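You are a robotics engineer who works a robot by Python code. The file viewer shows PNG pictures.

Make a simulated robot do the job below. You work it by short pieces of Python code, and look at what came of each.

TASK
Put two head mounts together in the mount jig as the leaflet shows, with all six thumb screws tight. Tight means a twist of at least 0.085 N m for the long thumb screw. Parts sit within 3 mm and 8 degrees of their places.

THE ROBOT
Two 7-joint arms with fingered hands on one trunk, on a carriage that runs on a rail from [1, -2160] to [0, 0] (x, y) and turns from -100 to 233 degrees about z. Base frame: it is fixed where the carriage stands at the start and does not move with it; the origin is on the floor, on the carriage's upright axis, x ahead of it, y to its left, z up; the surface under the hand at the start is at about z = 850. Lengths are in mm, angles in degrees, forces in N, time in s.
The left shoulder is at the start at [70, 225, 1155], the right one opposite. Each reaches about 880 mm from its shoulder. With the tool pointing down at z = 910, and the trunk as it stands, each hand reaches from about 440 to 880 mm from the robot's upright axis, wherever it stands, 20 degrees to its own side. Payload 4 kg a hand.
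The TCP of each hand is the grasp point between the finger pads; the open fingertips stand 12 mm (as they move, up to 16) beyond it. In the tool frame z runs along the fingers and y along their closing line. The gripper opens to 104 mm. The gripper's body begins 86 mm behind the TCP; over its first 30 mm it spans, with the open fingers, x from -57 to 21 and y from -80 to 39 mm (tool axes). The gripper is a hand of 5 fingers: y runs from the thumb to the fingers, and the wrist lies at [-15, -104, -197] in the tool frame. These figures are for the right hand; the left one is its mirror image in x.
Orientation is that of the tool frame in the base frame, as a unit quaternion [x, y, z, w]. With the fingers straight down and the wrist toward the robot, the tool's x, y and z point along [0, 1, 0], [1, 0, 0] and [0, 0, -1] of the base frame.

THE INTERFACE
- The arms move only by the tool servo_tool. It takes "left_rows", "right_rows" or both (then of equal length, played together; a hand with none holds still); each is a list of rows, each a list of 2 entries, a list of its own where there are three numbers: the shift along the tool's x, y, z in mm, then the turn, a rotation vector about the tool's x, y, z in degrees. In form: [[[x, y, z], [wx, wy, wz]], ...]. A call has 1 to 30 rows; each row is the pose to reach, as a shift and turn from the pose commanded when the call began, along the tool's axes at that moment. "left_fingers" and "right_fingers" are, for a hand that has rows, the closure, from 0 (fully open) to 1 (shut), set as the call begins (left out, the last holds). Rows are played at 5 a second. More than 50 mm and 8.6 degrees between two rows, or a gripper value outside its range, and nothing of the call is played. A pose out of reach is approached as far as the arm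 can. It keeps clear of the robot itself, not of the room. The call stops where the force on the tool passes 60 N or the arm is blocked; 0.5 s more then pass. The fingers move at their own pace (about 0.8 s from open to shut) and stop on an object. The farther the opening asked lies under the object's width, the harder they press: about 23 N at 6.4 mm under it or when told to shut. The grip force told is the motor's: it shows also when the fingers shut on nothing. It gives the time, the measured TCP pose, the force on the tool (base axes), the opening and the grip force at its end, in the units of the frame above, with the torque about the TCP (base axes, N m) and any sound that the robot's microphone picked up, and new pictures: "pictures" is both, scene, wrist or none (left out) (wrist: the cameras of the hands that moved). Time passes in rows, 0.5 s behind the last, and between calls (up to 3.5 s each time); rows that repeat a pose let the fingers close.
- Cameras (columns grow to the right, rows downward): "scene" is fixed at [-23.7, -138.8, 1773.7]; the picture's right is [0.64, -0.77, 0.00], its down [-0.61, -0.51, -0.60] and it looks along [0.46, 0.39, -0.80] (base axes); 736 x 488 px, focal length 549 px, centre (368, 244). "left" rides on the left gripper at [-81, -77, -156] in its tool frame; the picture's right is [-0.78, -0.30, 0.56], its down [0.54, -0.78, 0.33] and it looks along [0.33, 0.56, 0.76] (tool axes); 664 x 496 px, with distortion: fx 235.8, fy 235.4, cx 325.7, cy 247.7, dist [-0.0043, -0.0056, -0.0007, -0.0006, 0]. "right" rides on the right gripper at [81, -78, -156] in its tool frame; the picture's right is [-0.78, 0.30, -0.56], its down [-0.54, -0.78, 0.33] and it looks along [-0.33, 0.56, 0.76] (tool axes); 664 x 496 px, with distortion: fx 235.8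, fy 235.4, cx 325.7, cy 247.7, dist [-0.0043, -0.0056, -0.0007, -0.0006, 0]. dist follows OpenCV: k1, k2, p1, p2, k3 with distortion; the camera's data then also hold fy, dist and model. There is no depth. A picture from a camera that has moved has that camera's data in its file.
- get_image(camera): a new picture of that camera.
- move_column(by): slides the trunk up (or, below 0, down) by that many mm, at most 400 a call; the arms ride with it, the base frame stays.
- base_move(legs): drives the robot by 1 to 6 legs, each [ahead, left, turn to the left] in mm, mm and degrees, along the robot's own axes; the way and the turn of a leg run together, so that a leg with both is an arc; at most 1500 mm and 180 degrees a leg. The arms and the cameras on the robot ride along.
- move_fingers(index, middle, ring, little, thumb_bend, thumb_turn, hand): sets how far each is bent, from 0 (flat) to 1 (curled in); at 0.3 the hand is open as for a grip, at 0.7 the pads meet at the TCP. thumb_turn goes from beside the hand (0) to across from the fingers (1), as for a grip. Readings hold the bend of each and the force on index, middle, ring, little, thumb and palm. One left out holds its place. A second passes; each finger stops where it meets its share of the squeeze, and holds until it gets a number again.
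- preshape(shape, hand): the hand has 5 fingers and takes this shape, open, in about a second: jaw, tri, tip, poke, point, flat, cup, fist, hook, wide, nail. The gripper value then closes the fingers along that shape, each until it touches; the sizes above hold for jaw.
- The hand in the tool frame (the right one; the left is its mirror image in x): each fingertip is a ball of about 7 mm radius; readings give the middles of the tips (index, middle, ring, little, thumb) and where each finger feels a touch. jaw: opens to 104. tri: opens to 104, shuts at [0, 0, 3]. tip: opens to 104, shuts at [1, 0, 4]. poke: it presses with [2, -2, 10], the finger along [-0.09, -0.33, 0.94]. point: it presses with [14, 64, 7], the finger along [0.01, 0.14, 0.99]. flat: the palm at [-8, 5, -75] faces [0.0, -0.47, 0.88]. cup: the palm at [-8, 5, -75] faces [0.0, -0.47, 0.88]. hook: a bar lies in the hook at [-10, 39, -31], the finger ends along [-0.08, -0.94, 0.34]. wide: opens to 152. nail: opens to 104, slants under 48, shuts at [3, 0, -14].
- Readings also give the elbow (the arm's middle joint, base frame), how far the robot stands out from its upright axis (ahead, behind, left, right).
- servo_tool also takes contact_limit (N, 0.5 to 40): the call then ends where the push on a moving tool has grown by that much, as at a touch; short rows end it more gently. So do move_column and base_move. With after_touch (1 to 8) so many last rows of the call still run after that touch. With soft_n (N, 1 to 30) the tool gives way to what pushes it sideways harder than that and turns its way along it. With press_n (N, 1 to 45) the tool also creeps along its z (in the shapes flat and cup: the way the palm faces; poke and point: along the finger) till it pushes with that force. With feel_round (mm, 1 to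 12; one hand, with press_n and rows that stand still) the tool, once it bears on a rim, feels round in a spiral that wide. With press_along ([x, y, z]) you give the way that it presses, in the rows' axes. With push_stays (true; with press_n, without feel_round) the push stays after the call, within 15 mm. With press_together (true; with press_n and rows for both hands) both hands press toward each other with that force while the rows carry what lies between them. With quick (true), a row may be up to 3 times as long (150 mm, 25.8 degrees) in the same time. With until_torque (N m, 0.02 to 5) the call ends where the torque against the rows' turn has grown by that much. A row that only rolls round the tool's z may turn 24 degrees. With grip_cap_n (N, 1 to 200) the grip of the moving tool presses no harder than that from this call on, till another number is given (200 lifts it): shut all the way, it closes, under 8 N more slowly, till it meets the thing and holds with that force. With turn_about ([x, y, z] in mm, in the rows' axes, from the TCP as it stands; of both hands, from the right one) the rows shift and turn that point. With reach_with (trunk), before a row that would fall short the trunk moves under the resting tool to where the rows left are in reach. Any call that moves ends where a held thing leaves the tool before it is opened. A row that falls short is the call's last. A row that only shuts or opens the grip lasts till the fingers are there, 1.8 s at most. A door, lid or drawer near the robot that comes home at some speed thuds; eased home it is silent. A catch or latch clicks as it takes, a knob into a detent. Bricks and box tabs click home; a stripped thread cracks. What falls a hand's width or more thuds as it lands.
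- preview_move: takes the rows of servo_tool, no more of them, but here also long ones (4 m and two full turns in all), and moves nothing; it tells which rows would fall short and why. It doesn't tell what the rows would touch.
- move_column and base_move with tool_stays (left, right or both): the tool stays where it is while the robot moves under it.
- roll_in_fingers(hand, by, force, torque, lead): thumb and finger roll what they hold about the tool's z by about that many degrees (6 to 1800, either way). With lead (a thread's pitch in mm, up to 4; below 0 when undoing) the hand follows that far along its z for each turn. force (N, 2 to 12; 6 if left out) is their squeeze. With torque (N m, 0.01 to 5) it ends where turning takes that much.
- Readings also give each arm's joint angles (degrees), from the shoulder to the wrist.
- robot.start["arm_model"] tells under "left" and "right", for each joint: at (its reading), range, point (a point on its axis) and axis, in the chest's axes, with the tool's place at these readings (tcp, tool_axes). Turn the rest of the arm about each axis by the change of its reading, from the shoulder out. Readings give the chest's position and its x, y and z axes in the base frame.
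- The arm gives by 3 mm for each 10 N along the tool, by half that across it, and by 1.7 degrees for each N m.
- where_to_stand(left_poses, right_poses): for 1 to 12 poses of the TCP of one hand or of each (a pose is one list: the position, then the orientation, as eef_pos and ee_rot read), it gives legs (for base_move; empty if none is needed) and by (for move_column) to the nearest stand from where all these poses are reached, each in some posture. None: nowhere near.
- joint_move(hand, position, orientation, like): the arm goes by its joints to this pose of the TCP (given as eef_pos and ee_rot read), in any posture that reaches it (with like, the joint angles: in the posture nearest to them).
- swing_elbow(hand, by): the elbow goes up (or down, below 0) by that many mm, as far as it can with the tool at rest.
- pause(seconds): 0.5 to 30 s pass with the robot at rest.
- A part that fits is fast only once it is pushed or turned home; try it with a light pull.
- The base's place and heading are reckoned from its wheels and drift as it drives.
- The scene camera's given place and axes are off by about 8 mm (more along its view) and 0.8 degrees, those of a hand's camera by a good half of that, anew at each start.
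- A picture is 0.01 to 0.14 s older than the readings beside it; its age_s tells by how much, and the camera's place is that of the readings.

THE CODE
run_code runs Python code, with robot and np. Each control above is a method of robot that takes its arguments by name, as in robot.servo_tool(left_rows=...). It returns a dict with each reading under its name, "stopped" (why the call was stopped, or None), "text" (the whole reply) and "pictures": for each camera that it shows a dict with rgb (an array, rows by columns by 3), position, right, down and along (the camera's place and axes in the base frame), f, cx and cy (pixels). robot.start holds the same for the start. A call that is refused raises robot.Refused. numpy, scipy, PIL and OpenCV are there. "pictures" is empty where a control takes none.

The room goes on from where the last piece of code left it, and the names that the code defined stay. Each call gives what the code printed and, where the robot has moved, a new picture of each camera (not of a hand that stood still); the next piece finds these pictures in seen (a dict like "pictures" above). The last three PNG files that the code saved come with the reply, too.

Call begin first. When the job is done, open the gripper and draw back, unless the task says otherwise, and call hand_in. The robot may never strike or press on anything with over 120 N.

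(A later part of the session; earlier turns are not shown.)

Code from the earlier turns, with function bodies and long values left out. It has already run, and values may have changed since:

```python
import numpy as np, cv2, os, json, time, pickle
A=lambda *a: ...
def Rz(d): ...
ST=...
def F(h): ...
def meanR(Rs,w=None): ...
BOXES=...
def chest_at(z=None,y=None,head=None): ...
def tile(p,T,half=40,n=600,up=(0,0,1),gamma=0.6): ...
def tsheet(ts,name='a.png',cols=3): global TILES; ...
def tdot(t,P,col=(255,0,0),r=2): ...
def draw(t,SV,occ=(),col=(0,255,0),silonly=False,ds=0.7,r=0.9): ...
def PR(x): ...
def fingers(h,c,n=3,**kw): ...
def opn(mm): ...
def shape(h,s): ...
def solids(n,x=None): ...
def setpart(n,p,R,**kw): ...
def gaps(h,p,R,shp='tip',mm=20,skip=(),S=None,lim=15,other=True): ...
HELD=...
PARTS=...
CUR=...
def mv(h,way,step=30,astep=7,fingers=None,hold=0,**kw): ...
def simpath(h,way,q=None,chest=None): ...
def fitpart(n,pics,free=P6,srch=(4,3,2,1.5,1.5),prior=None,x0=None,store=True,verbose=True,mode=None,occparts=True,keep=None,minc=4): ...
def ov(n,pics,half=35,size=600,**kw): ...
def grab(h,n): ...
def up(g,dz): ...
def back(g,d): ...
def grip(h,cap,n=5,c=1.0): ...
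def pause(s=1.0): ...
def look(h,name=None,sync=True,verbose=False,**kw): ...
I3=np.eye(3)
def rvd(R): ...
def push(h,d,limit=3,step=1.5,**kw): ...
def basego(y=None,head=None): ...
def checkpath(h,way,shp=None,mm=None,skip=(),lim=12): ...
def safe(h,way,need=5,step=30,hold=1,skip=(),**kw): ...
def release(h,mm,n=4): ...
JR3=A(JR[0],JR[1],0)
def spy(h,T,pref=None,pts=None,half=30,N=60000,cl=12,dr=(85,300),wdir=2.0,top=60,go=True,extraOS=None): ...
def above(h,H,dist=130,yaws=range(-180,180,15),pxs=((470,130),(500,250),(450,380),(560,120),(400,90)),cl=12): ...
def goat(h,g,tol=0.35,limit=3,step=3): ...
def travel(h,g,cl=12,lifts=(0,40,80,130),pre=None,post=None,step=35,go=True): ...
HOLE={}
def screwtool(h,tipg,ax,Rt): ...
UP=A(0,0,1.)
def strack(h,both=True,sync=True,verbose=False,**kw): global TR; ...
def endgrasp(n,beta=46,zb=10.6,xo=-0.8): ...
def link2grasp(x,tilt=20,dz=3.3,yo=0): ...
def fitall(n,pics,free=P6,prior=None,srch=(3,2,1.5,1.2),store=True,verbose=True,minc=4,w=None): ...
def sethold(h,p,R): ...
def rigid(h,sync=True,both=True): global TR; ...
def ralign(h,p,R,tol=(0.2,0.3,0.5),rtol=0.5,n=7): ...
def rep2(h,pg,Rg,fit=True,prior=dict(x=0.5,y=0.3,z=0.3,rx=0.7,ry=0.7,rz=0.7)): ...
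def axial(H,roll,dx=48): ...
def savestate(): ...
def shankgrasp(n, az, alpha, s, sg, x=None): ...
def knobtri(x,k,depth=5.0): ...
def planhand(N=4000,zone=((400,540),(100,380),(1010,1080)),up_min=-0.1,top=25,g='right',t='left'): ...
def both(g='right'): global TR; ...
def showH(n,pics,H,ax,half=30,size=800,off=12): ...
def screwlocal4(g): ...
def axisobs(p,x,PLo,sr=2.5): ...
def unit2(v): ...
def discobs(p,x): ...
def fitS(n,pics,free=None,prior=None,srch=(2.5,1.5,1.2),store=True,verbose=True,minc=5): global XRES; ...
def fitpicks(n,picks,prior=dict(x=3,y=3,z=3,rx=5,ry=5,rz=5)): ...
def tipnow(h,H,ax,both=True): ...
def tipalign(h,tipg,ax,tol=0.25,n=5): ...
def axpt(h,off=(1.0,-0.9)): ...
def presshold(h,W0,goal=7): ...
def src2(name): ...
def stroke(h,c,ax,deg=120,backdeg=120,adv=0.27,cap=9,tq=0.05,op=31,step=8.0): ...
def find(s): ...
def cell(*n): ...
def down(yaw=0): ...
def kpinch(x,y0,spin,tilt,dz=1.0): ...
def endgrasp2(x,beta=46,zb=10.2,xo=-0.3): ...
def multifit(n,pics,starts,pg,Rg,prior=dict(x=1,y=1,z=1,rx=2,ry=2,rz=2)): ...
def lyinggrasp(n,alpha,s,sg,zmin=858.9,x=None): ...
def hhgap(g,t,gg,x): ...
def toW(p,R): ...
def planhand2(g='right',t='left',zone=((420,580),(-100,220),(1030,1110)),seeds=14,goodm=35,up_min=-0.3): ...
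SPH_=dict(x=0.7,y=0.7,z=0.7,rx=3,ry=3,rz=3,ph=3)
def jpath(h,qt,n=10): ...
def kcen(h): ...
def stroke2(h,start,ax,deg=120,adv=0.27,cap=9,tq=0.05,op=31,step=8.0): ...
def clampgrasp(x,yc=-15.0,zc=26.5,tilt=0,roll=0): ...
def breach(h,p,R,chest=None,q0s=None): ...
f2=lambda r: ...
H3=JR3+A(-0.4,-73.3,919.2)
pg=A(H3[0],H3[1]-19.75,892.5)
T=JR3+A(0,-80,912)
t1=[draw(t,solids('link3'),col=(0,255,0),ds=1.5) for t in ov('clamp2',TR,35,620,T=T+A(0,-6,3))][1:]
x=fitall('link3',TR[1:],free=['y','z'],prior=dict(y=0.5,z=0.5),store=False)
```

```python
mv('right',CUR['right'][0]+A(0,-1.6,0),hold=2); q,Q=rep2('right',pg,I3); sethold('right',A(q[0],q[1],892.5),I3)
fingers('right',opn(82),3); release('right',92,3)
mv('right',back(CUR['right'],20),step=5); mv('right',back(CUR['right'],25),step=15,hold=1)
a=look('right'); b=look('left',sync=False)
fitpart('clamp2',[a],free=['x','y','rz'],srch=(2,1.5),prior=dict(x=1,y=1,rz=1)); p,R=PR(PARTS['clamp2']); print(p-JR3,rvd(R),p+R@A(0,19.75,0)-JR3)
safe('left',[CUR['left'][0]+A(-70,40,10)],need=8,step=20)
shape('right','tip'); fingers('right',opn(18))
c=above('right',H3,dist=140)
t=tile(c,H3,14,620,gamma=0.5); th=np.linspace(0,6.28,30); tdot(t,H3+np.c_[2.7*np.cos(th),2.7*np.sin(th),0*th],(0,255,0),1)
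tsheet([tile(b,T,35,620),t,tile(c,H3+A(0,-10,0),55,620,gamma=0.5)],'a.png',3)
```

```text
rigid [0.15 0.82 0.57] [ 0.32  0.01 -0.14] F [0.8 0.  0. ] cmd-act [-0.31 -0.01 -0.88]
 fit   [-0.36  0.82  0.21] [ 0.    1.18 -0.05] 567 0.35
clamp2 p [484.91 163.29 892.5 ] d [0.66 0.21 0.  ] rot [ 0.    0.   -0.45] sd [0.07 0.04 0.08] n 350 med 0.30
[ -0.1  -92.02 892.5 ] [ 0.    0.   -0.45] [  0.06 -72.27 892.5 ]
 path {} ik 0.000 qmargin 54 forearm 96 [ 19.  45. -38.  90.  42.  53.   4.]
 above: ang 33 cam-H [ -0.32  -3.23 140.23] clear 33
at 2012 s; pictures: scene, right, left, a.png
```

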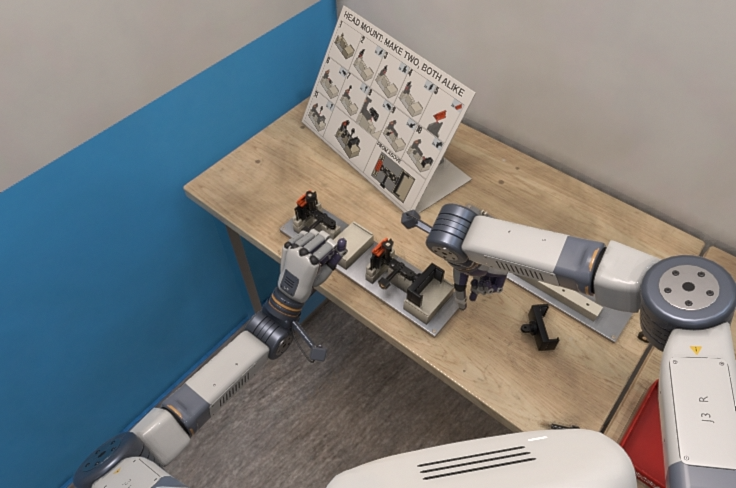

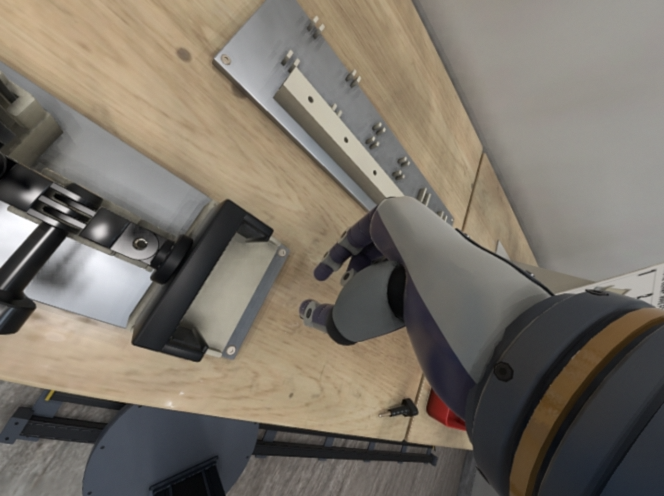

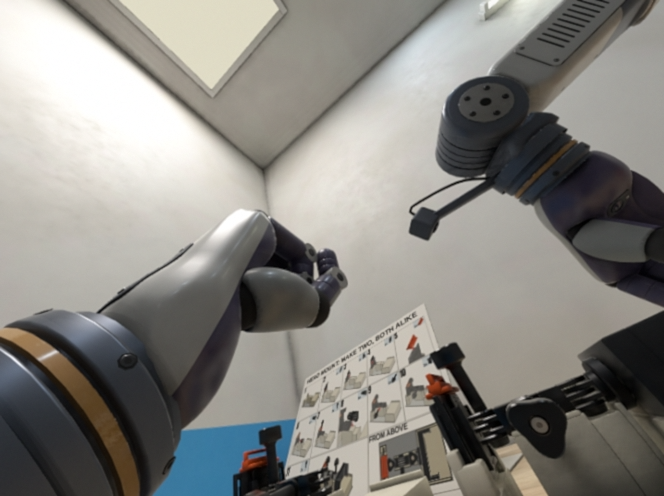

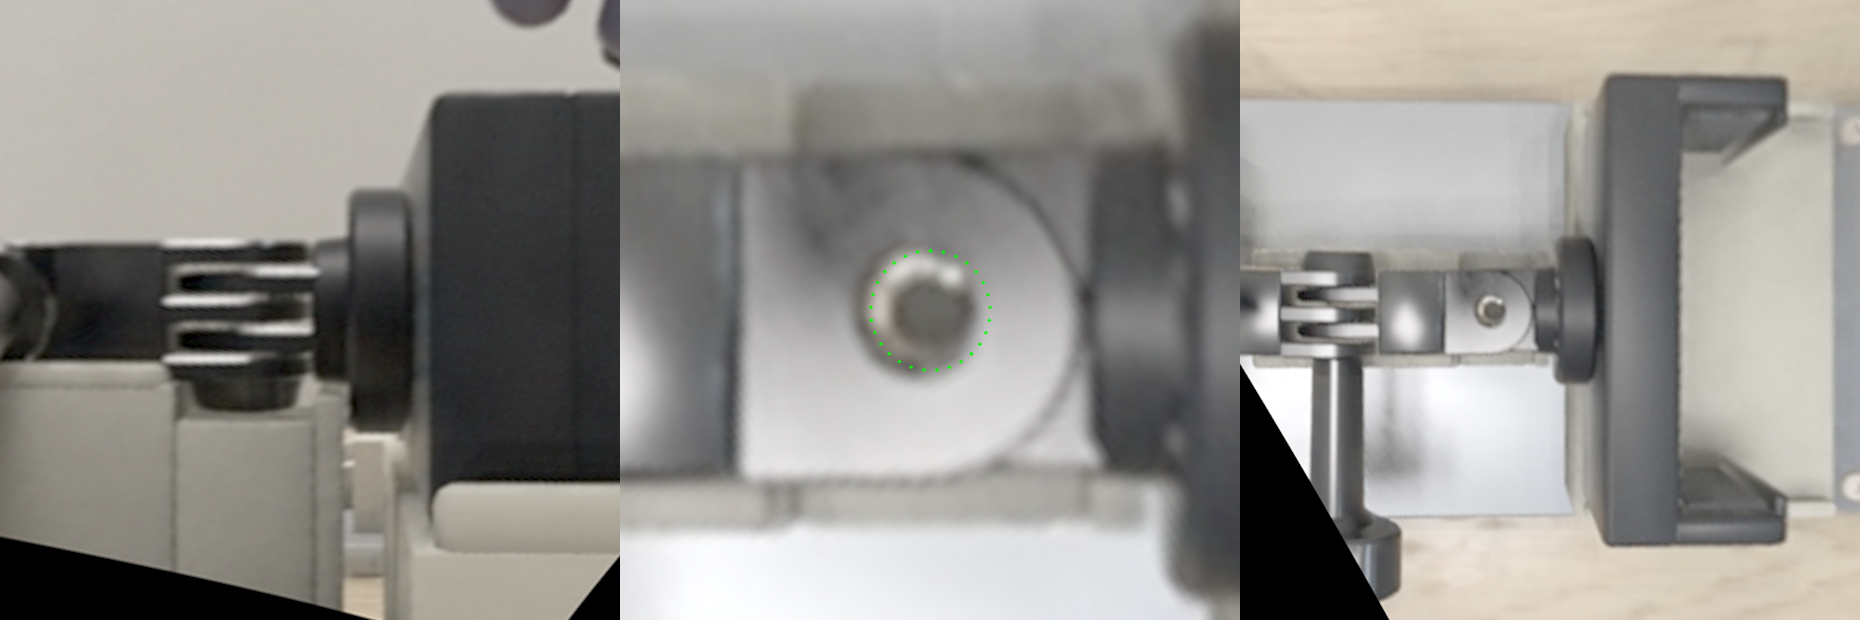

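```python
HOLE['R3']=JR3+A(-0.6,-72.85,919.4); setpart('clamp2',JR3+A(-0.3,-92.4,892.5),Rz(-0.4)); savestate()
BOXES['asmR']=([432,125,850],[528,275,965])
for n in ('screw5','screw6'):
  for alpha,sg in ((110,1),(100,1),(80,1),(110,-1),(90,-1),(70,-1)):
    g=lyinggrasp(n,alpha,16,sg)
    print(n,alpha,sg,g[1][:,1].round(1),g[1][:,2].round(1),min(hhgap('right','left',g,PR(PARTS[n]))),[(y,hd,f2(breach('right',*g,chest_at(1150,y,hd)))) for y,hd in((-200,30),(-200,12),(-200,-10),(0,30),(0,0),(-300,50))])
```

```text
screw5 110 1 [0.9 0.4 0. ] [ 0.2 -0.4 -0.9] 8 [(-200, 30, (6, 106)), (-200, 12, (19, 106)), (-200, -10, (15, 106)), (0, 30, (-14, 106)), (0, 0, (5, 106)), (-300, 50, (8, 106))]
screw5 100 1 [0.9 0.4 0. ] [ 0.1 -0.3 -0.9] 7 [(-200, 30, (2, 63)), (-200, 12, (15, 114)), (-200, -10, (22, 114)), (0, 30, (-14, 114)), (0, 0, (4, 114)), (-300, 50, (3, 54))]
screw5 80 1 [0.9 0.4 0. ] [-0.  0. -1.] -9 [(-200, 30, (-3, 74)), (-200, 12, (10, 108)), (-200, -10, (26, 108)), (0, 30, (-8, 108)), (0, 0, (7, 108)), (-300, 50, (-5, 0))]
screw5 110 -1 [-0.9 -0.4 -0. ] [ 0.2 -0.4 -0.9] 9 [(-200, 30, (20, 61)), (-200, 12, (15, 61)), (-200, -10, (-6, 61)), (0, 30, (13, 61)), (0, 0, (17, 61)), (-300, 50, (21, 37))]
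screw5 90 -1 [-0.9 -0.4 -0. ] [ 0.1 -0.1 -1. ] 6 [(-200, 30, (27, 50)), (-200, 12, (24, 107)), (-200, -10, (5, 108)), (0, 30, (20, 108)), (0, 0, (21, 108)), (-300, 50, (29, 1))]
screw5 70 -1 [-0.9 -0.4 -0. ] [-0.1  0.2 -1. ] 1 [(-200, 30, (32, 55)), (-200, 12, (29, 86)), (-200, -10, (15, 111)), (0, 30, (23, 111)), (0, 0, (20, 111)), (-300, 50, (31, 4))]
screw6 110 1 [ 0.1 -1.   0. ] [-0.5 -0.  -0.9] 8 [(-200, 30, None), (-200, 12, None), (-200, -10, None), (0, 30, (8, 69)), (0, 0, None), (-300, 50, (2, 43))]
screw6 100 1 [ 0.1 -1.   0. ] [-0.3 -0.  -0.9] 6 [(-200, 30, (8, 73)), (-200, 12, None), (-200, -10, None), (0, 30, (12, 81)), (0, 0, None), (-300, 50, (8, 22))]
screw6 80 1 [ 0.1 -1.   0. ] [ 0.  0. -1.] -9 [(-200, 30, (17, 52)), (-200, 12, (16, 88)), (-200, -10, None), (0, 30, (18, 88)), (0, 0, (23, 88)), (-300, 50, (14, 14))]
screw6 110 -1 [-0.1  1.  -0. ] [-0.5 -0.  -0.9] 9 [(-200, 30, (12, -13)), (-200, 12, None), (-200, -10, None), (0, 30, None), (0, 0, None), (-300, 50, (28, -74))]
screw6 90 -1 [-0.1  1.  -0. ] [-0.2 -0.  -1. ] 5 [(-200, 30, (41, -59)), (-200, 12, (22, -30)), (-200, -10, None), (0, 30, (30, -9)), (0, 0, None), (-300, 50, (47, -77))]
screw6 70 -1 [-0.1  1.  -0. ] [ 0.2  0.  -1. ] 0 [(-200, 30, (50, -45)), (-200, 12, (50, -41)), (-200, -10, None), (0, 30, (48, -13)), (0, 0, (40, -3)), (-300, 50, (50, -65))]
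at 2012 s; pictures: none, as the robot has not moved
```

```python
safe('right',[up(CUR['right'],40)],need=8,step=20)
travel('right',(A(520,-30,1070),down(50)),lifts=(0,30))
print(ST['left_joint angles'],CUR['left'])
way=jpath('left',[60,70,-40,105,100,-70,-10],10); print([w[0].round() for w in way])
print(checkpath('left',way))
```

```text
path {} ik 0.000 qmargin 24 forearm 165 [  99.    7. -108.   76.   83.  -91.   99.]
 travel right lift 0 clear 75 qm 27
[19.1, 44.2, -38.2, 89.6, 41.2, 53.0, 4.9] (array([ 414.59,  289.48, 1020.26]), array([[ 0.01, -0.12,  0.99],
       [ 1.  , -0.04, -0.02],
       [ 0.04,  0.99,  0.12]]))
[array([ 440.,  317., 1029.]), array([ 459.,  340., 1036.]), array([ 469.,  356., 1041.]), array([ 471.,  366., 1045.]), array([ 465.,  369., 1049.]), array([ 450.,  366., 1053.]), array([ 426.,  359., 1059.]), array([ 395.,  348., 1066.]), array([ 356.,  335., 1075.]), array([ 309.,  321., 1086.])]
 path {} ik 0.001 qmargin 39 forearm 153 [ 79.  75. -64. 105. 106. -63. -12.]
99
at 2015 s; pictures: scene, right
```

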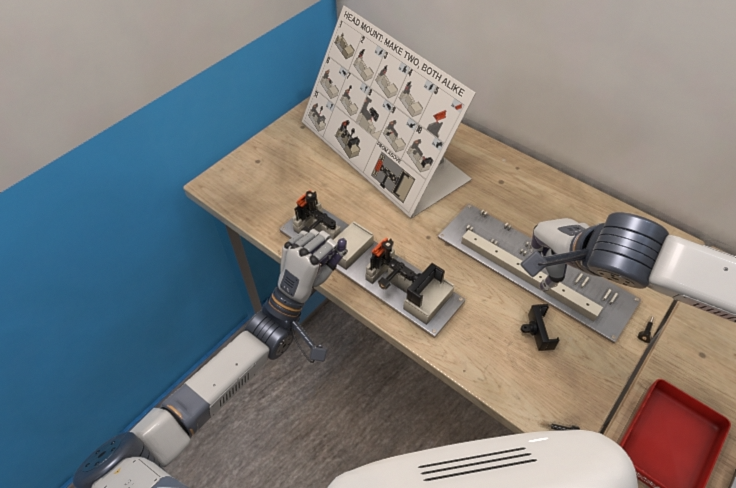

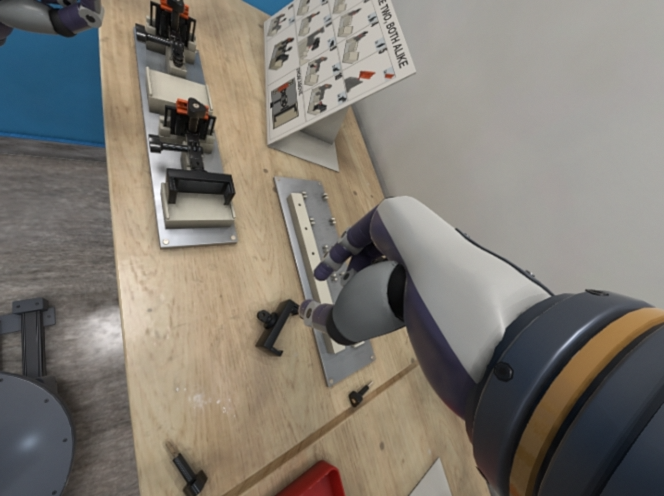

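```python
safe('left',way,need=10,step=30,astep=7); print(ST['left_joint angles'])
shape('left','tri'); fingers('left',opn(32))
basego(head=12)
g=lyinggrasp('screw5',110,16,1); print(gaps('right',*g,mm=18,lim=25))
travel('right',up(g,70),lifts=(0,30,60)); a=look('right')
safe('right',[up(g,28)],need=5,step=15); b=look('right'); print(ST['right_joint angles'],a['nloc'],b['nloc'])
x=fitS('screw5',[a,b],free=['x','y','rz','ph'],prior=dict(x=2,y=2,rz=4,ph=3),srch=(4,3,2,1.5))
tsheet(ov('screw5',[a,b],45,700),'a.png',2)
```

```text
path {} ik 0.001 qmargin 39 forearm 153 [ 79.  75. -64. 105. 106. -63. -12.]
[82.6, 74.7, -68.0, 104.4, 107.9, -62.1, -13.0]
base [-0.9, -198.6, 12.1] None
left nloc (110, 529) off [-0.21 -0.72  0.15] [ 0.06  0.1  -0.06]
right nloc (110, 41) off [ 0.31 -1.45  0.56] [ 0.05  0.13 -0.02]
WOFF [ 0.05 -1.05  0.  ] yaw -0.00 [-0.9, -198.6, 12.1]
{'room': (1.3, [0, -17, 3]), 'screw5': (4.7, [0, 16, 4])}
 travel right lift 0 clear 53 qm 15
 path {} ik 0.001 qmargin 15 forearm 141 [  97.   10. -120.  124.   51.  -99.  101.]
[97.0, 10.2, -119.6, 124.0, 50.6, -98.9, 100.8] (91, 266) (62, 222)
screw5 p [ 421.13 -163.23  854.53] d [-0.08  0.34  0.  ] rot [ 0.    0.   -0.59] ph 1.3 sd [0.1  0.15 0.21 1.28] n 139 med 0.20 axis obs [13, 19] disc 0 xres 0.54
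at 2027 s; pictures: scene, right, left, a.png
```

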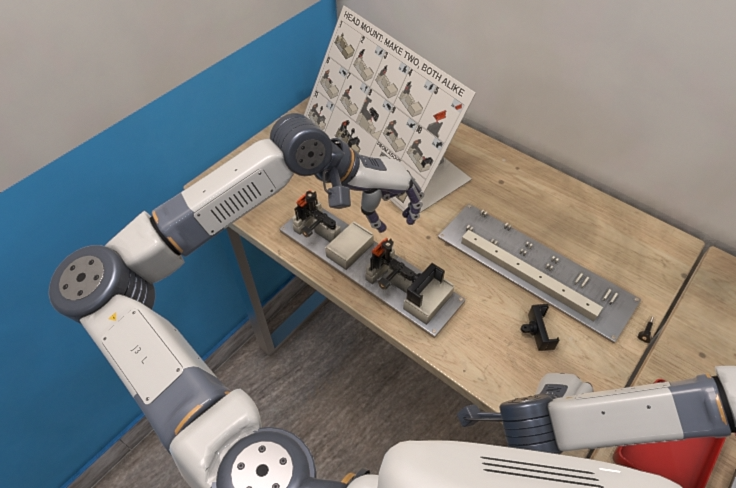

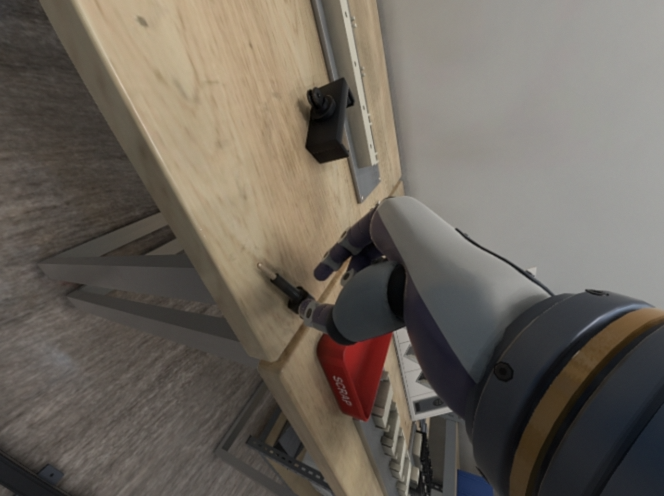

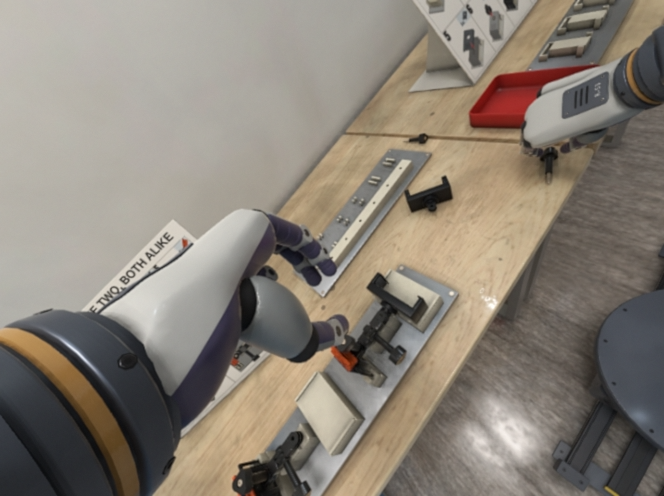

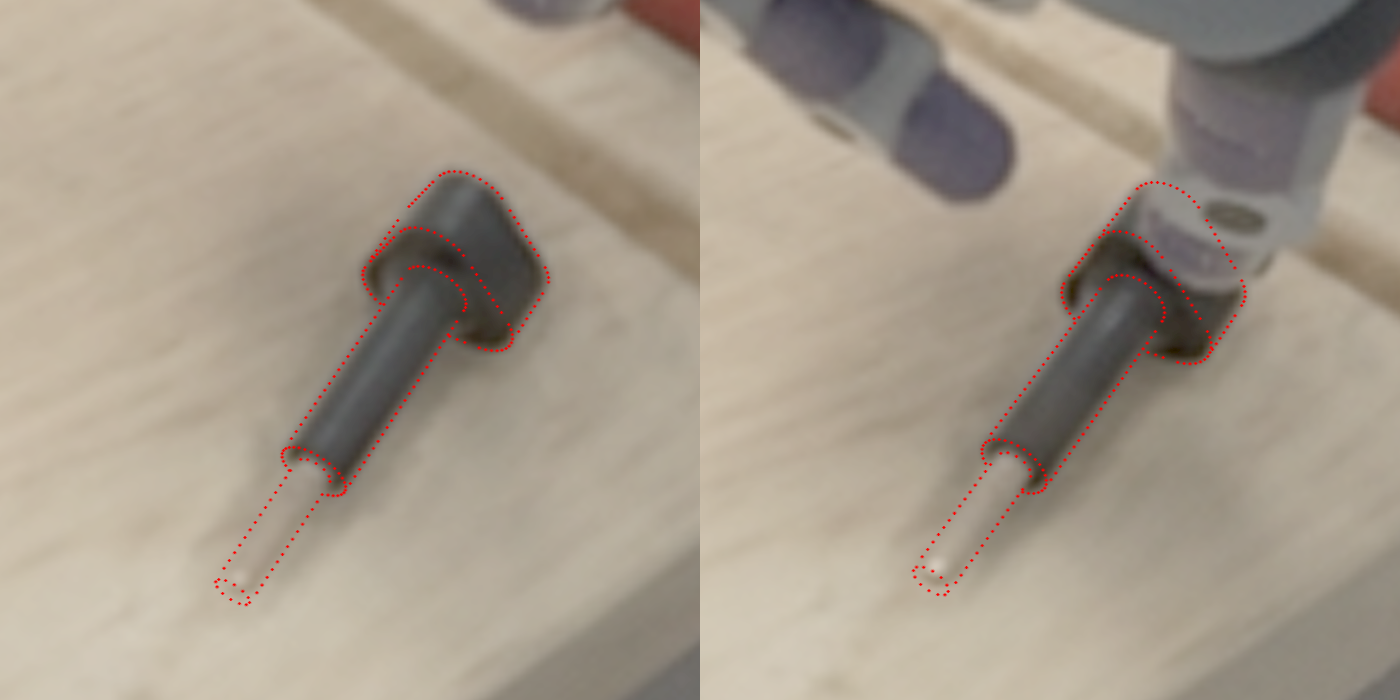

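```python
g=lyinggrasp('screw5',110,16.5,1)
fingers('right',opn(17),2)
mv('right',up(g,8),step=8,hold=1); look('right')
goat('right',g,tol=0.4,limit=2.5,step=2)
print(ST['right_finger forces'],F('right'))
grip('right',8,n=8); print(ST['right_touch'])
e=look('right'); grab('right','screw5')
mv('right',CUR['right'][0]+A(0,0,12),step=4,contact_limit=3.,hold=1); print(ST['right_finger forces'],ST['right_touch'])
pause(1.0); print(ST['right_finger forces'])
rigid('right',both=False)
x=fitS('screw5',TR,prior=dict(x=0.7,y=0.7,z=0.7,rx=3,rz=3,ph=4),free=['x','y','z','rx','rz','ph']); sethold('right',*PR(PARTS['screw5']))
t1=ov('screw5',TR,45,700)
assert ST['right_finger forces'][0]>2
safe('right',[CUR['right'][0]+A(30,20,10),CUR['right'][0]+A(60,60,90),CUR['right'][0]+A(70,100,150)],need=3,step=12)
print(ST['right_finger forces'],ST['right_touch']); rigid('right',both=False)
HO=planhand2(zone=((490,570),(-80,120),(1040,1080)),seeds=5)
tsheet(t1+ov('screw5',TR,45,700),'a.png',2)
```

```text
>> stopped in row 6 (right hand): the force on the tool changed by as much as was asked; the commanded pose now lies on the row's line, as far along as the tool got
  stopped; act-goal [-0.68  0.29  0.75] [-0.3  0.3  0.8]
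[0.4, 0.0, 0.1, 0.1, 0.0, 0.0] [-0.3  0.3  0.8]
grip right open 3.7 force 3.5 [4.6, 0.0, 0.0, 0.0, 4.0, 0.0] tips [1.2, 7.8, 3.8] [-0.8, -11.9, 2.8] F [-0.5 -0.8  1.5]
[[1.9, 5.3, 7.0], None, None, None, [-0.4, -5.9, 4.3]]
[3.4, 0.1, 0.1, 0.0, 3.9, 0.1] [[0.6, 3.1, 5.1], None, None, None, [0.9, -6.7, 3.3]]
[3.5, 0.0, 0.0, 0.1, 3.9, 0.0]
screw5 p [ 419.68 -164.48  865.88] d [-1.48 -1.32 -0.56] rot [-0.1   0.    1.27] ph 0.1 sd [0.44 0.49 0.51 1.41 0.81 2.46] n 36 med 0.14 axis obs [11] disc 0 xres 0.21
 path {} ik 0.000 qmargin 19 forearm 138 [ 109.    4. -105.  101.   67.  -96.   79.]
[3.1, 0.0, 0.0, 0.0, 3.5, 0.0] [[2.3, 5.2, 5.8], None, None, None, [1.5, -5.8, 4.5]]
1.4 [ 491.   77. 1050.] axis [0.4 0.4 0.8] Gz [ 0.8  0.5 -0.3] Gy [-0.5  0.8 -0.2] Ty [ 0.8 -0.6 -0.1] k 0 d 9 fd 169 m 34 [ 105.   11. -112.  110.    9.  -37.   16.   86.   48.  -73.   77.  122.  -80.   -2.]
1.4 [ 516.   74. 1062.] axis [0.4 0.3 0.9] Gz [ 0.9  0.4 -0.1] Gy [-0.4  0.9 -0.1] Ty [ 0.8 -0.6 -0.1] k 0 d 9 fd 145 m 34 [ 100.   11. -112.  110.   -7.  -49.   23.   93.   43.  -78.   76.  118.  -80.   -8.]
2.0 [ 570.   27. 1040.] axis [-0.7 -0.   0.7] Gz [-0.1  0.9  0.4] Gy [-0.7  0.2 -0.7] Ty [-0.1 -1.  -0.2] k 2 d 11 fd 48 m 34 [ 59.  12. -50.  58. 129. -80. 137.  83.  51. -73. 110.  90. -53. -68.]
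2.6 [ 571.   88. 1040.] axis [-1.   0.1  0. ] Gz [-0.2  1.  -0.2] Gy [-0.1 -0.2 -1. ] Ty [-0.1 -1.   0.2] k 2 d 11 fd 52 m 31 [ 88.  11. -88.  66. 121. -59. 137.  70.  70. -92. 113.  49.  23. -55.]
2.8 [ 570.   36. 1080.] axis [-0.5  0.3  0.8] Gz [0.7 0.4 0.6] Gy [-0.2  0.9 -0.4] Ty [ 0.6 -0.6  0.5] k 0 d 9 fd 56 m 34 [ 42.  17. -62. 100. 129.  12. 137.  71.  57. -59. 110.  88. -38. -10.]
2.9 [ 570.  119. 1080.] axis [-1.   0.3  0.1] Gz [-0.   0.9  0.4] Gy [ 0.1  0.4 -0.9] Ty [0.1 0.1 1. ] k 0 d 9 fd 57 m 34 [ 59.  11. -62.  80.  95. -32. 137.  47.  65. -75. 110.  86.  53. -18.]
3.1 [ 570.  -81. 1050.] axis [-0.9  0.   0.4] Gz [-0.3  1.   0.1] Gy [-0.4 -0.1 -0.9] Ty [-0.4  0.4 -0.8] k 1 d 8 fd 56 m 33 [  71.   31.  -66.   74.  130.  -81.  135.  117.   14. -110.  111.   77.  -80. -112.]
3.8 [ 555.  -81. 1080.] axis [0.5 0.6 0.7] Gz [ 1.  -0.2  0. ] Gy [ 0.2  0.7 -0.7] Ty [ 0.6  0.4 -0.7] k 1 d 8 fd 166 m 29 [ 115.    6. -116.  114.   39.  -82.   -8.  114.   14. -113.   60.  130.  -84.   70.]
at 2039 s; pictures: scene, right, a.png
```

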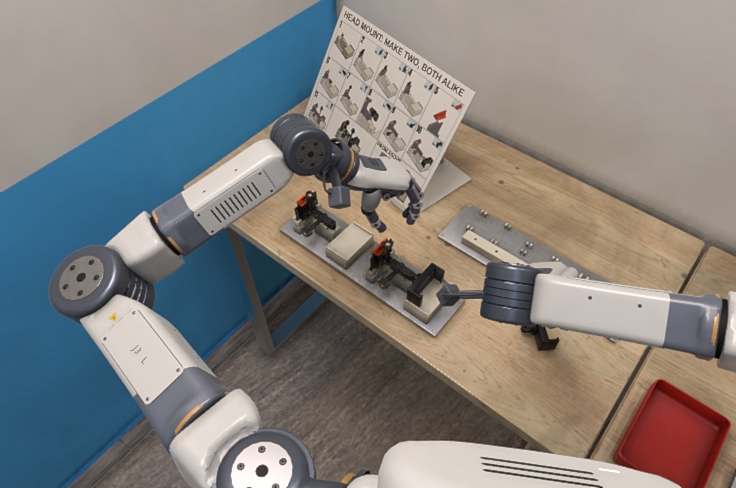

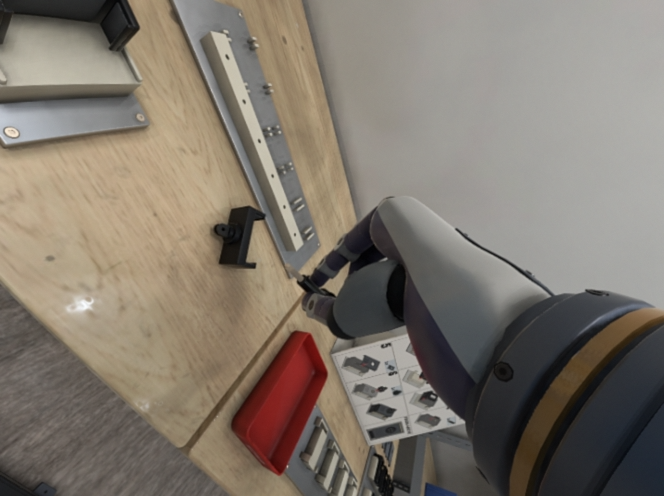

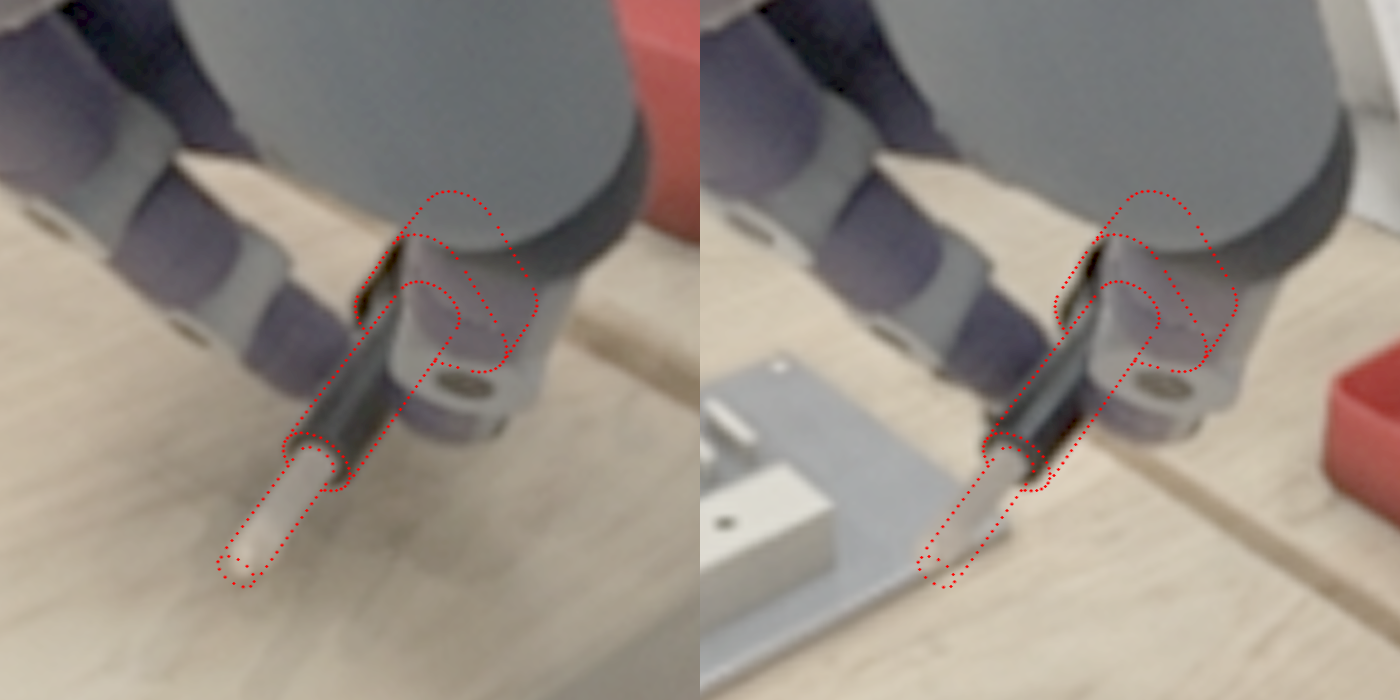

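```python
v=HO[1]; gg,gl,kk=v[3],v[4],v[5]
w=travel('right',gg,lifts=(0,30,60),go=False); print(simpath('right',w))
mv('right',w,step=20,astep=5,hold=1)
print(ST['right_finger forces'],ST['right_touch'],ST['right_joint angles'])
rigid('right',both=False)
travel('left',back(gl,45),lifts=(0,30,60))
print(ST['left_joint angles'])
both()
fitS('screw5',TR,prior=dict(x=1.5,y=1.5,z=1.5,rx=4,ry=4,rz=4,ph=5),srch=(4,3,2,1.5)); sethold('right',*PR(PARTS['screw5']))
gl=knobtri(PR(PARTS['screw5']),kk); print(gaps('left',*gl,shp='tri',mm=30))
mv('left',back(gl,15),step=15,hold=1); both(); fitS('screw5',TR,prior=dict(x=0.7,y=0.7,z=0.7,rx=2,ry=2,rz=2,ph=3)); sethold('right',*PR(PARTS['screw5']))
print(ST['right_finger forces'])
tsheet(ov('screw5',TR,45,800),'a.png',2)
```

```text
travel right lift 0 clear 68 qm 14
(np.float64(0.0), 14, array([ 121.,   -2., -133.,  110.,  -11.,  -53.,   55.]), array([ 401., -315., 1351.]))
[3.2, 0.0, 0.0, 0.1, 3.7, 0.0] [[2.2, 3.1, 6.7], None, None, None, [1.3, -6.2, 5.0]] [103.7, 9.7, -115.6, 110.2, -7.7, -49.4, 27.6]
 travel left lift 0 clear 34 qm 27
[93.7, 38.7, -71.3, 67.2, 115.4, -88.1, -8.2]
nloc (1, 464) (61, 0) [0.25 0.34 0.23] [0.33 0.31 0.14]
screw5 p [ 515.78   72.65 1061.5 ] d [-0.58  0.11 -0.17] rot [1.23 2.29 0.  ] ph -2.1 sd [0.23 0.29 0.29 1.56 0.45 0.44] n 88 med 0.11 axis obs [10] disc 1 xres 0.08
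{'other': (10.3, [-8, 22, 4])}
nloc (10, 460) (58, 81) [0.21 0.29 0.2 ] [0.3  0.29 0.14]
screw5 p [ 515.35   72.54 1061.52] d [-0.25 -0.26  0.11] rot [-0.27 -0.43  0.  ] ph -0.3 sd [0.18 0.23 0.28 1.37 0.37 0.37] n 86 med 0.08 axis obs [11] disc 1 xres 0.08
[3.5, 0.0, 0.0, 0.1, 3.8, 0.0]
at 2047 s; pictures: scene, right, left, a.png
```

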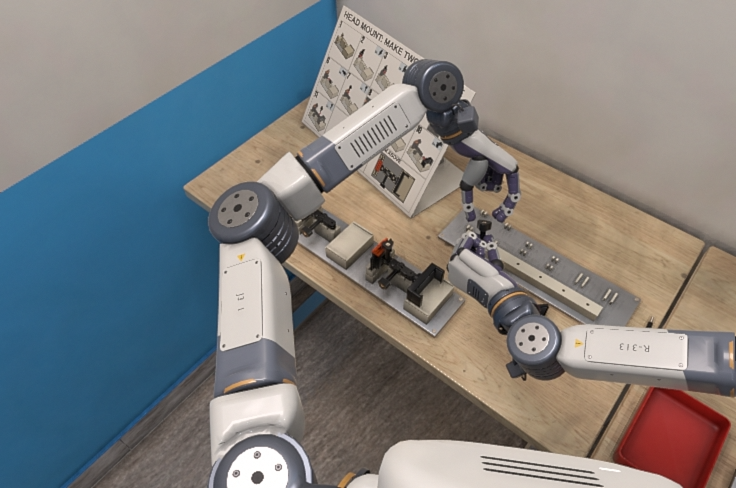

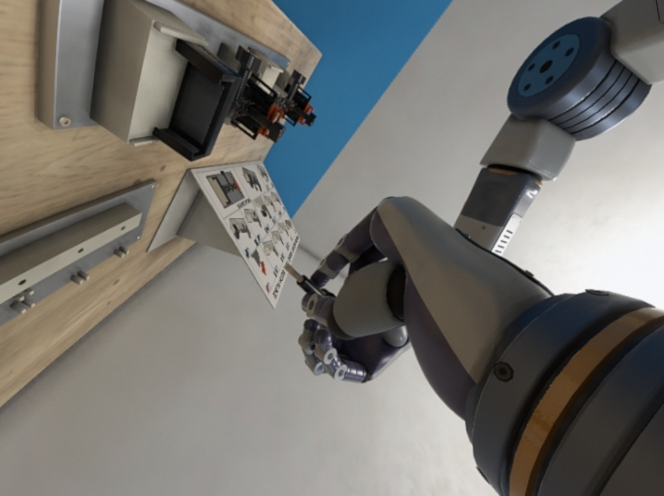

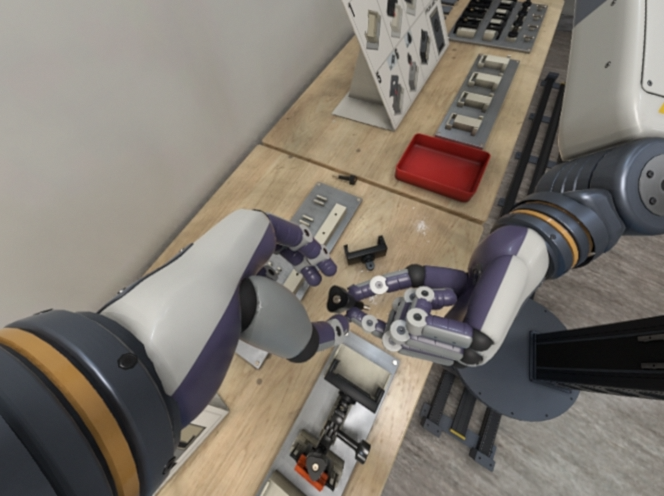

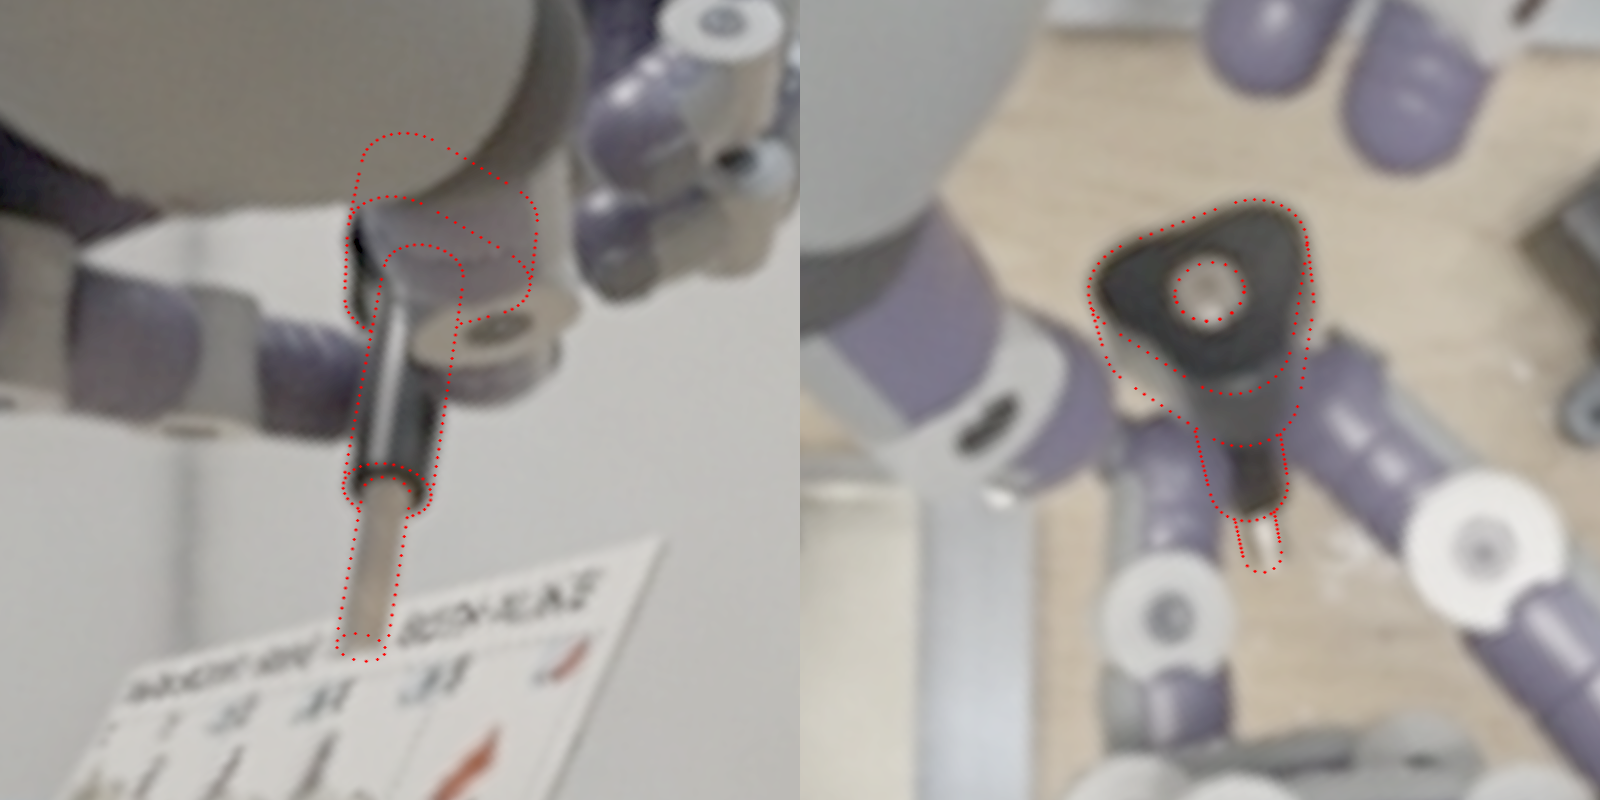

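```python
def takeknob(n,kk,g='right',t='left'):
    gl=knobtri(PR(PARTS[n]),kk); goat(t,gl,tol=0.5)
    fingers(t,opn(24),3); print(ST[t+'_finger forces'],ST[g+'_finger forces'])
    grip(t,5,n=10); grip(t,9,n=6); print(ST[t+'_fingertips'],ST[t+'_touch'],ST[g+'_finger forces'],F(g))
    both(g); f=ST[t+'_finger forces']
    assert f[0]>1.5 and f[1]>1.5 and f[4]>3.5 and 11<ST[t+'_opening']<20
    fitS(n,TR,prior=dict(x=1,y=1,z=1,rx=3,ry=3,rz=3,ph=3))
    grab(t,n); HELD.pop(g); fingers(g,opn(16),3); fingers(g,opn(26),2)
    mv(g,back(CUR[g],20),step=6); mv(g,back(CUR[g],15),step=15,hold=1); look(g)
    p,R=strack(t,verbose=True,prior=SPH_); print(HELD[t],ST[t+'_finger forces'])
takeknob('screw5',kk)
tsheet(ov('screw5',TR,45,800),'a.png',2)
```

```text
at goal err (tool axes) [-0.14  0.48 -0.51] rot [0.45 0.23 0.09] F [ 0.2 -0.3 -0.1]
[0.0, 0.0, 0.0, 0.0, 0.1, 0.0] [3.4, 0.1, 0.0, 0.1, 3.8, 0.0]
grip left open 14.1 force 4.9 [2.5, 1.8, 0.1, 0.0, 4.5, 0.0] tips [-8.8, 14.1, 3.5] [-1.0, -15.9, 3.3] F [0.3 0.  0.3]
grip left open 13.3 force 9.1 [5.8, 4.4, 0.1, 0.0, 8.3, 0.0] tips [-9.2, 13.7, 4.3] [-0.1, -15.4, 2.9] F [0.  0.6 0.1]
[[-9.2, 13.7, 4.3], [8.5, 13.6, 2.5], [25.1, -3.4, -64.9], [36.8, -5.0, -69.9], [-0.1, -15.4, 2.9]] [[-4.7, 10.6, 4.6], [3.8, 10.5, 2.9], None, None, [-1.7, -10.5, 3.1]] [3.3, 0.0, 0.0, 0.0, 3.6, 0.0] [0.8 1.2 0. ]
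nloc (9, 462) (60, 97) [0.21 0.29 0.2 ] [0.28 0.3  0.15]
screw5 p [ 515.7    73.15 1062.03] d [0.38 0.63 0.36] rot [ 1.53 -0.47  0.  ] ph 0.2 sd [0.18 0.23 0.26 2.23 0.36 0.38] n 61 med 0.03 axis obs [10] disc 1 xres 0.05
screw5 p [ 516.17   72.72 1061.96] d [ 0.34 -0.5  -0.17] rot [-0.22  0.71  0.  ] ph -1.5 sd [0.14 0.12 0.24 2.52 0.34 0.41] n 80 med 0.12 axis obs [9, 19] disc 0 xres 0.28
('screw5', array([ 0.55, -0.14, 41.13]), array([[-0.02,  1.  , -0.01],
       [ 1.  ,  0.02,  0.01],
       [ 0.01, -0.01, -1.  ]])) [4.0, 3.1, 0.1, 0.0, 7.4, 0.0]
at 2058 s; pictures: scene, right, left, a.png
```

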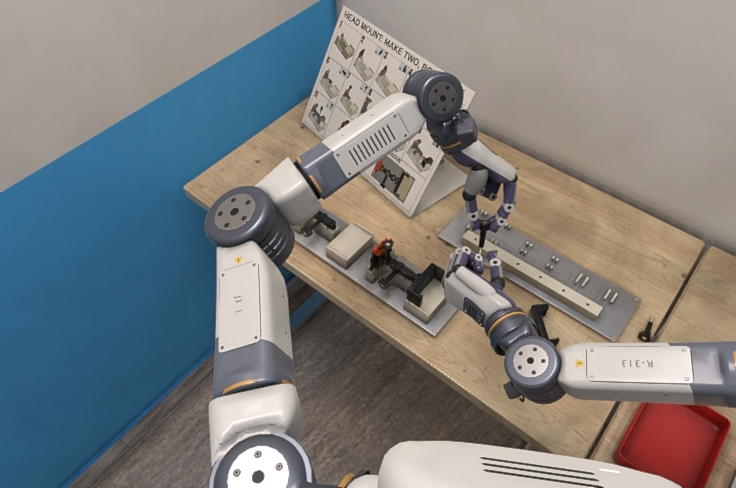

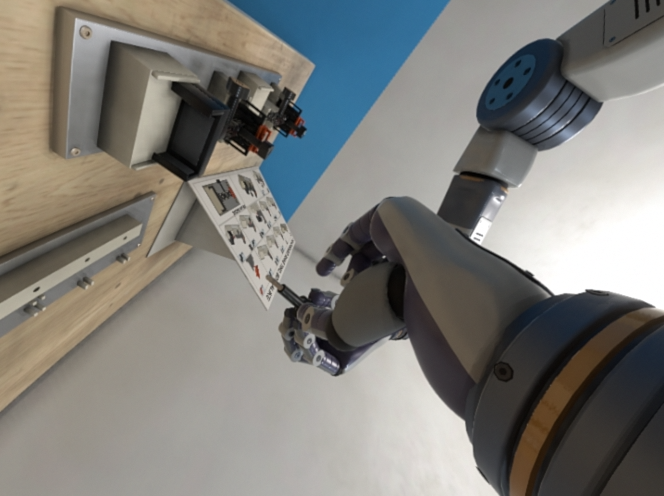

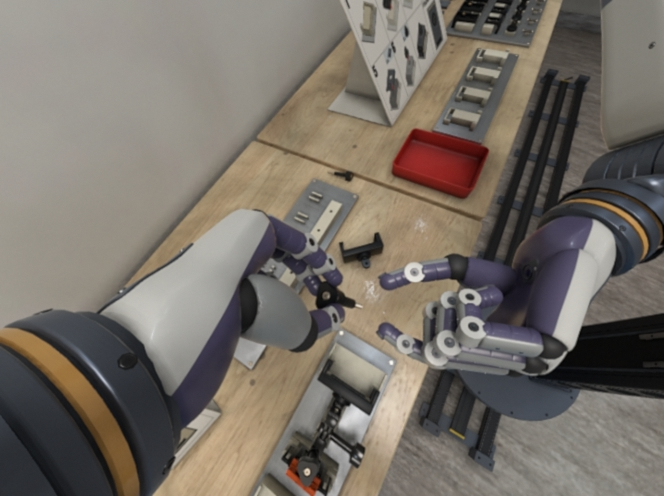

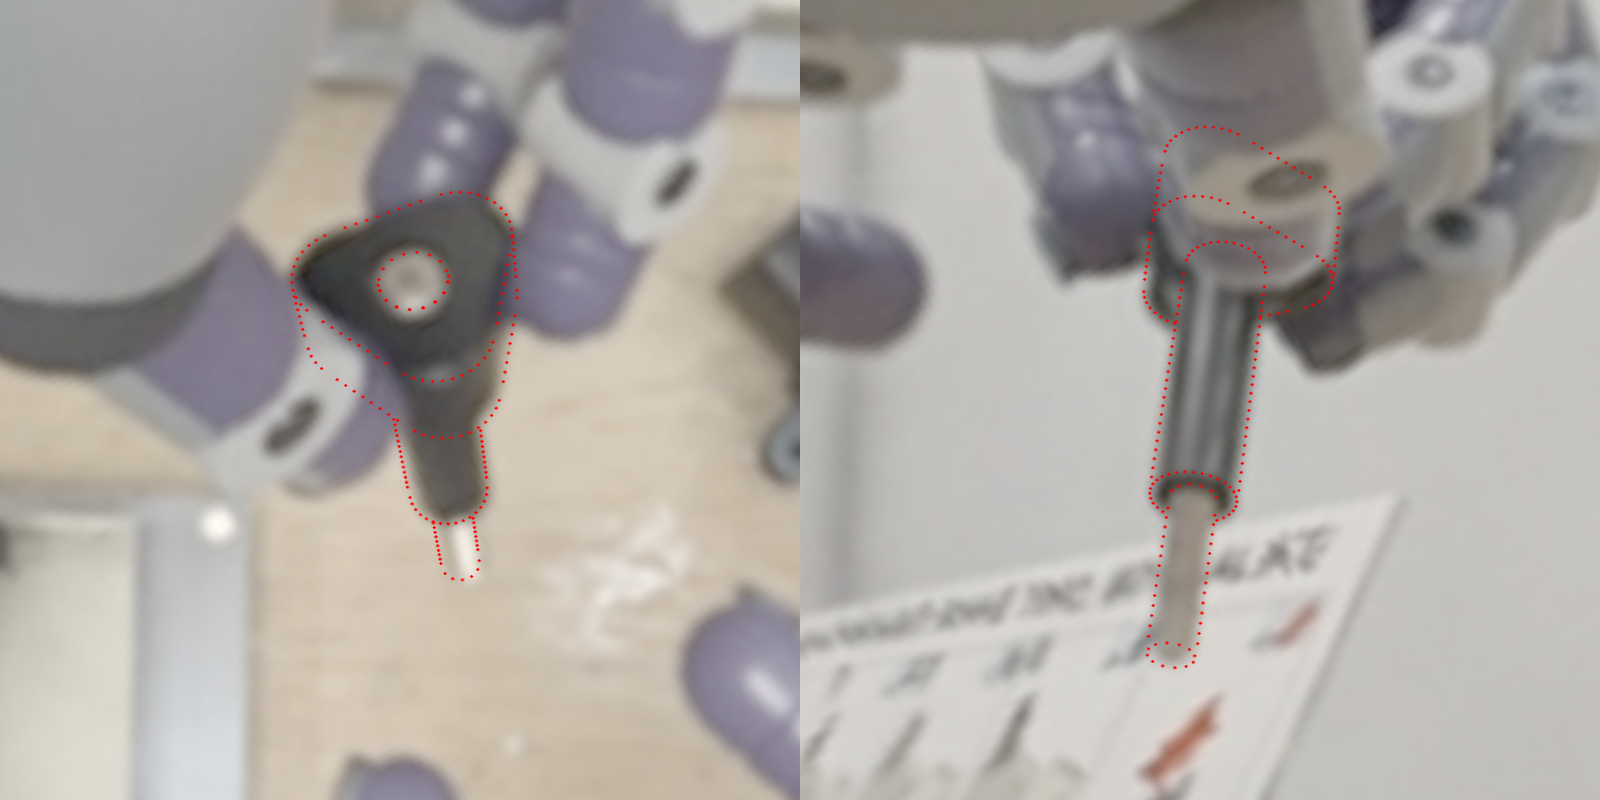

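```python
H=HOLE['R3']
for yaw in (20,0,-30,-60,-90,-110):
    gt=screwtool('left',H+A(0,0,-19.3),UP,down(yaw)); print(yaw,f2(breach('left',*gt)),gaps('left',*gt,shp='tri',mm=31,lim=25,other=False))
safe('right',[back(CUR['right'],40)+(),(A(480,-130,1060),meanR([CUR['right'][1],down(70)]))],need=8)
shape('right','fist')
gt=screwtool('left',H+A(0,0,8),UP,down(10))
safe('left',[up(gt,45),up(gt,15),gt],need=4,step=20); print(ST['left_joint angles'],ST['left_finger forces'])
b=spy('right',H+A(0,0,12),[(1,-0.25,0.3),(-1,-0.3,0.3)],pts=[H+A(0,0,1),H+A(0,0,25)],N=40000,half=35,dr=(100,260),wdir=4)
rigid('left'); tipnow('left',H,UP)
tsheet(showH('screw5',TR,H,UP,38,800,22),'a.png',2)
```

```text
20 (27, 140) {'clamp2': (21.9, [0, -23, 3])}
0 (30, 140) {'clamp2': (22.4, [-8, 22, 4])}
-30 (40, 134) {'clamp2': (20.4, [-8, 22, 4])}
-60 (50, 134) {'screw2': (14.2, [0, -29, -9]), 'clamp2': (20.4, [-8, 22, 4])}
-90 (35, 134) {'screw2': (9.2, [0, -29, -9]), 'clamp2': (20.2, [8, 22, 4])}
-110 (25, 134) {'screw2': (13.7, [0, -29, -9]), 'clamp2': (20.2, [8, 22, 4])}
 path {} ik 0.000 qmargin 9 forearm 172 [ 115.   41. -113.  135.   37.  -45.   31.]
 path {'link3': (8.5, [2, -1, 60], [484, 182, 987]), 'clamp2': (8.8, [-1, 0, 60], [484, 182, 987])} ik 0.000 qmargin 28 forearm 195 [ 85.  66. -85. 116.  59. -66.  54.]
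[81.8, 65.5, -81.2, 115.7, 59.3, -67.3, 53.3] [8.0, 7.3, 0.0, 0.0, 8.2, 0.0]
 spy right dir [-0.89 -0.37  0.26] dist 143 res 2.48 clear 26 q [  66.  -10. -102.   83.  -14. -108.   92.]
  err 1.0 nloc (70, 403) [0.07 0.08 0.06]
 tip-H [ 0.57 -0.97  7.12] tilt [-0.68 -0.16  0.  ] F [-0.3 -0.2 -1.1] cmd-act [-0.03 -0.01 -0.04]
at 2068 s; pictures: scene, right, left, a.png
```

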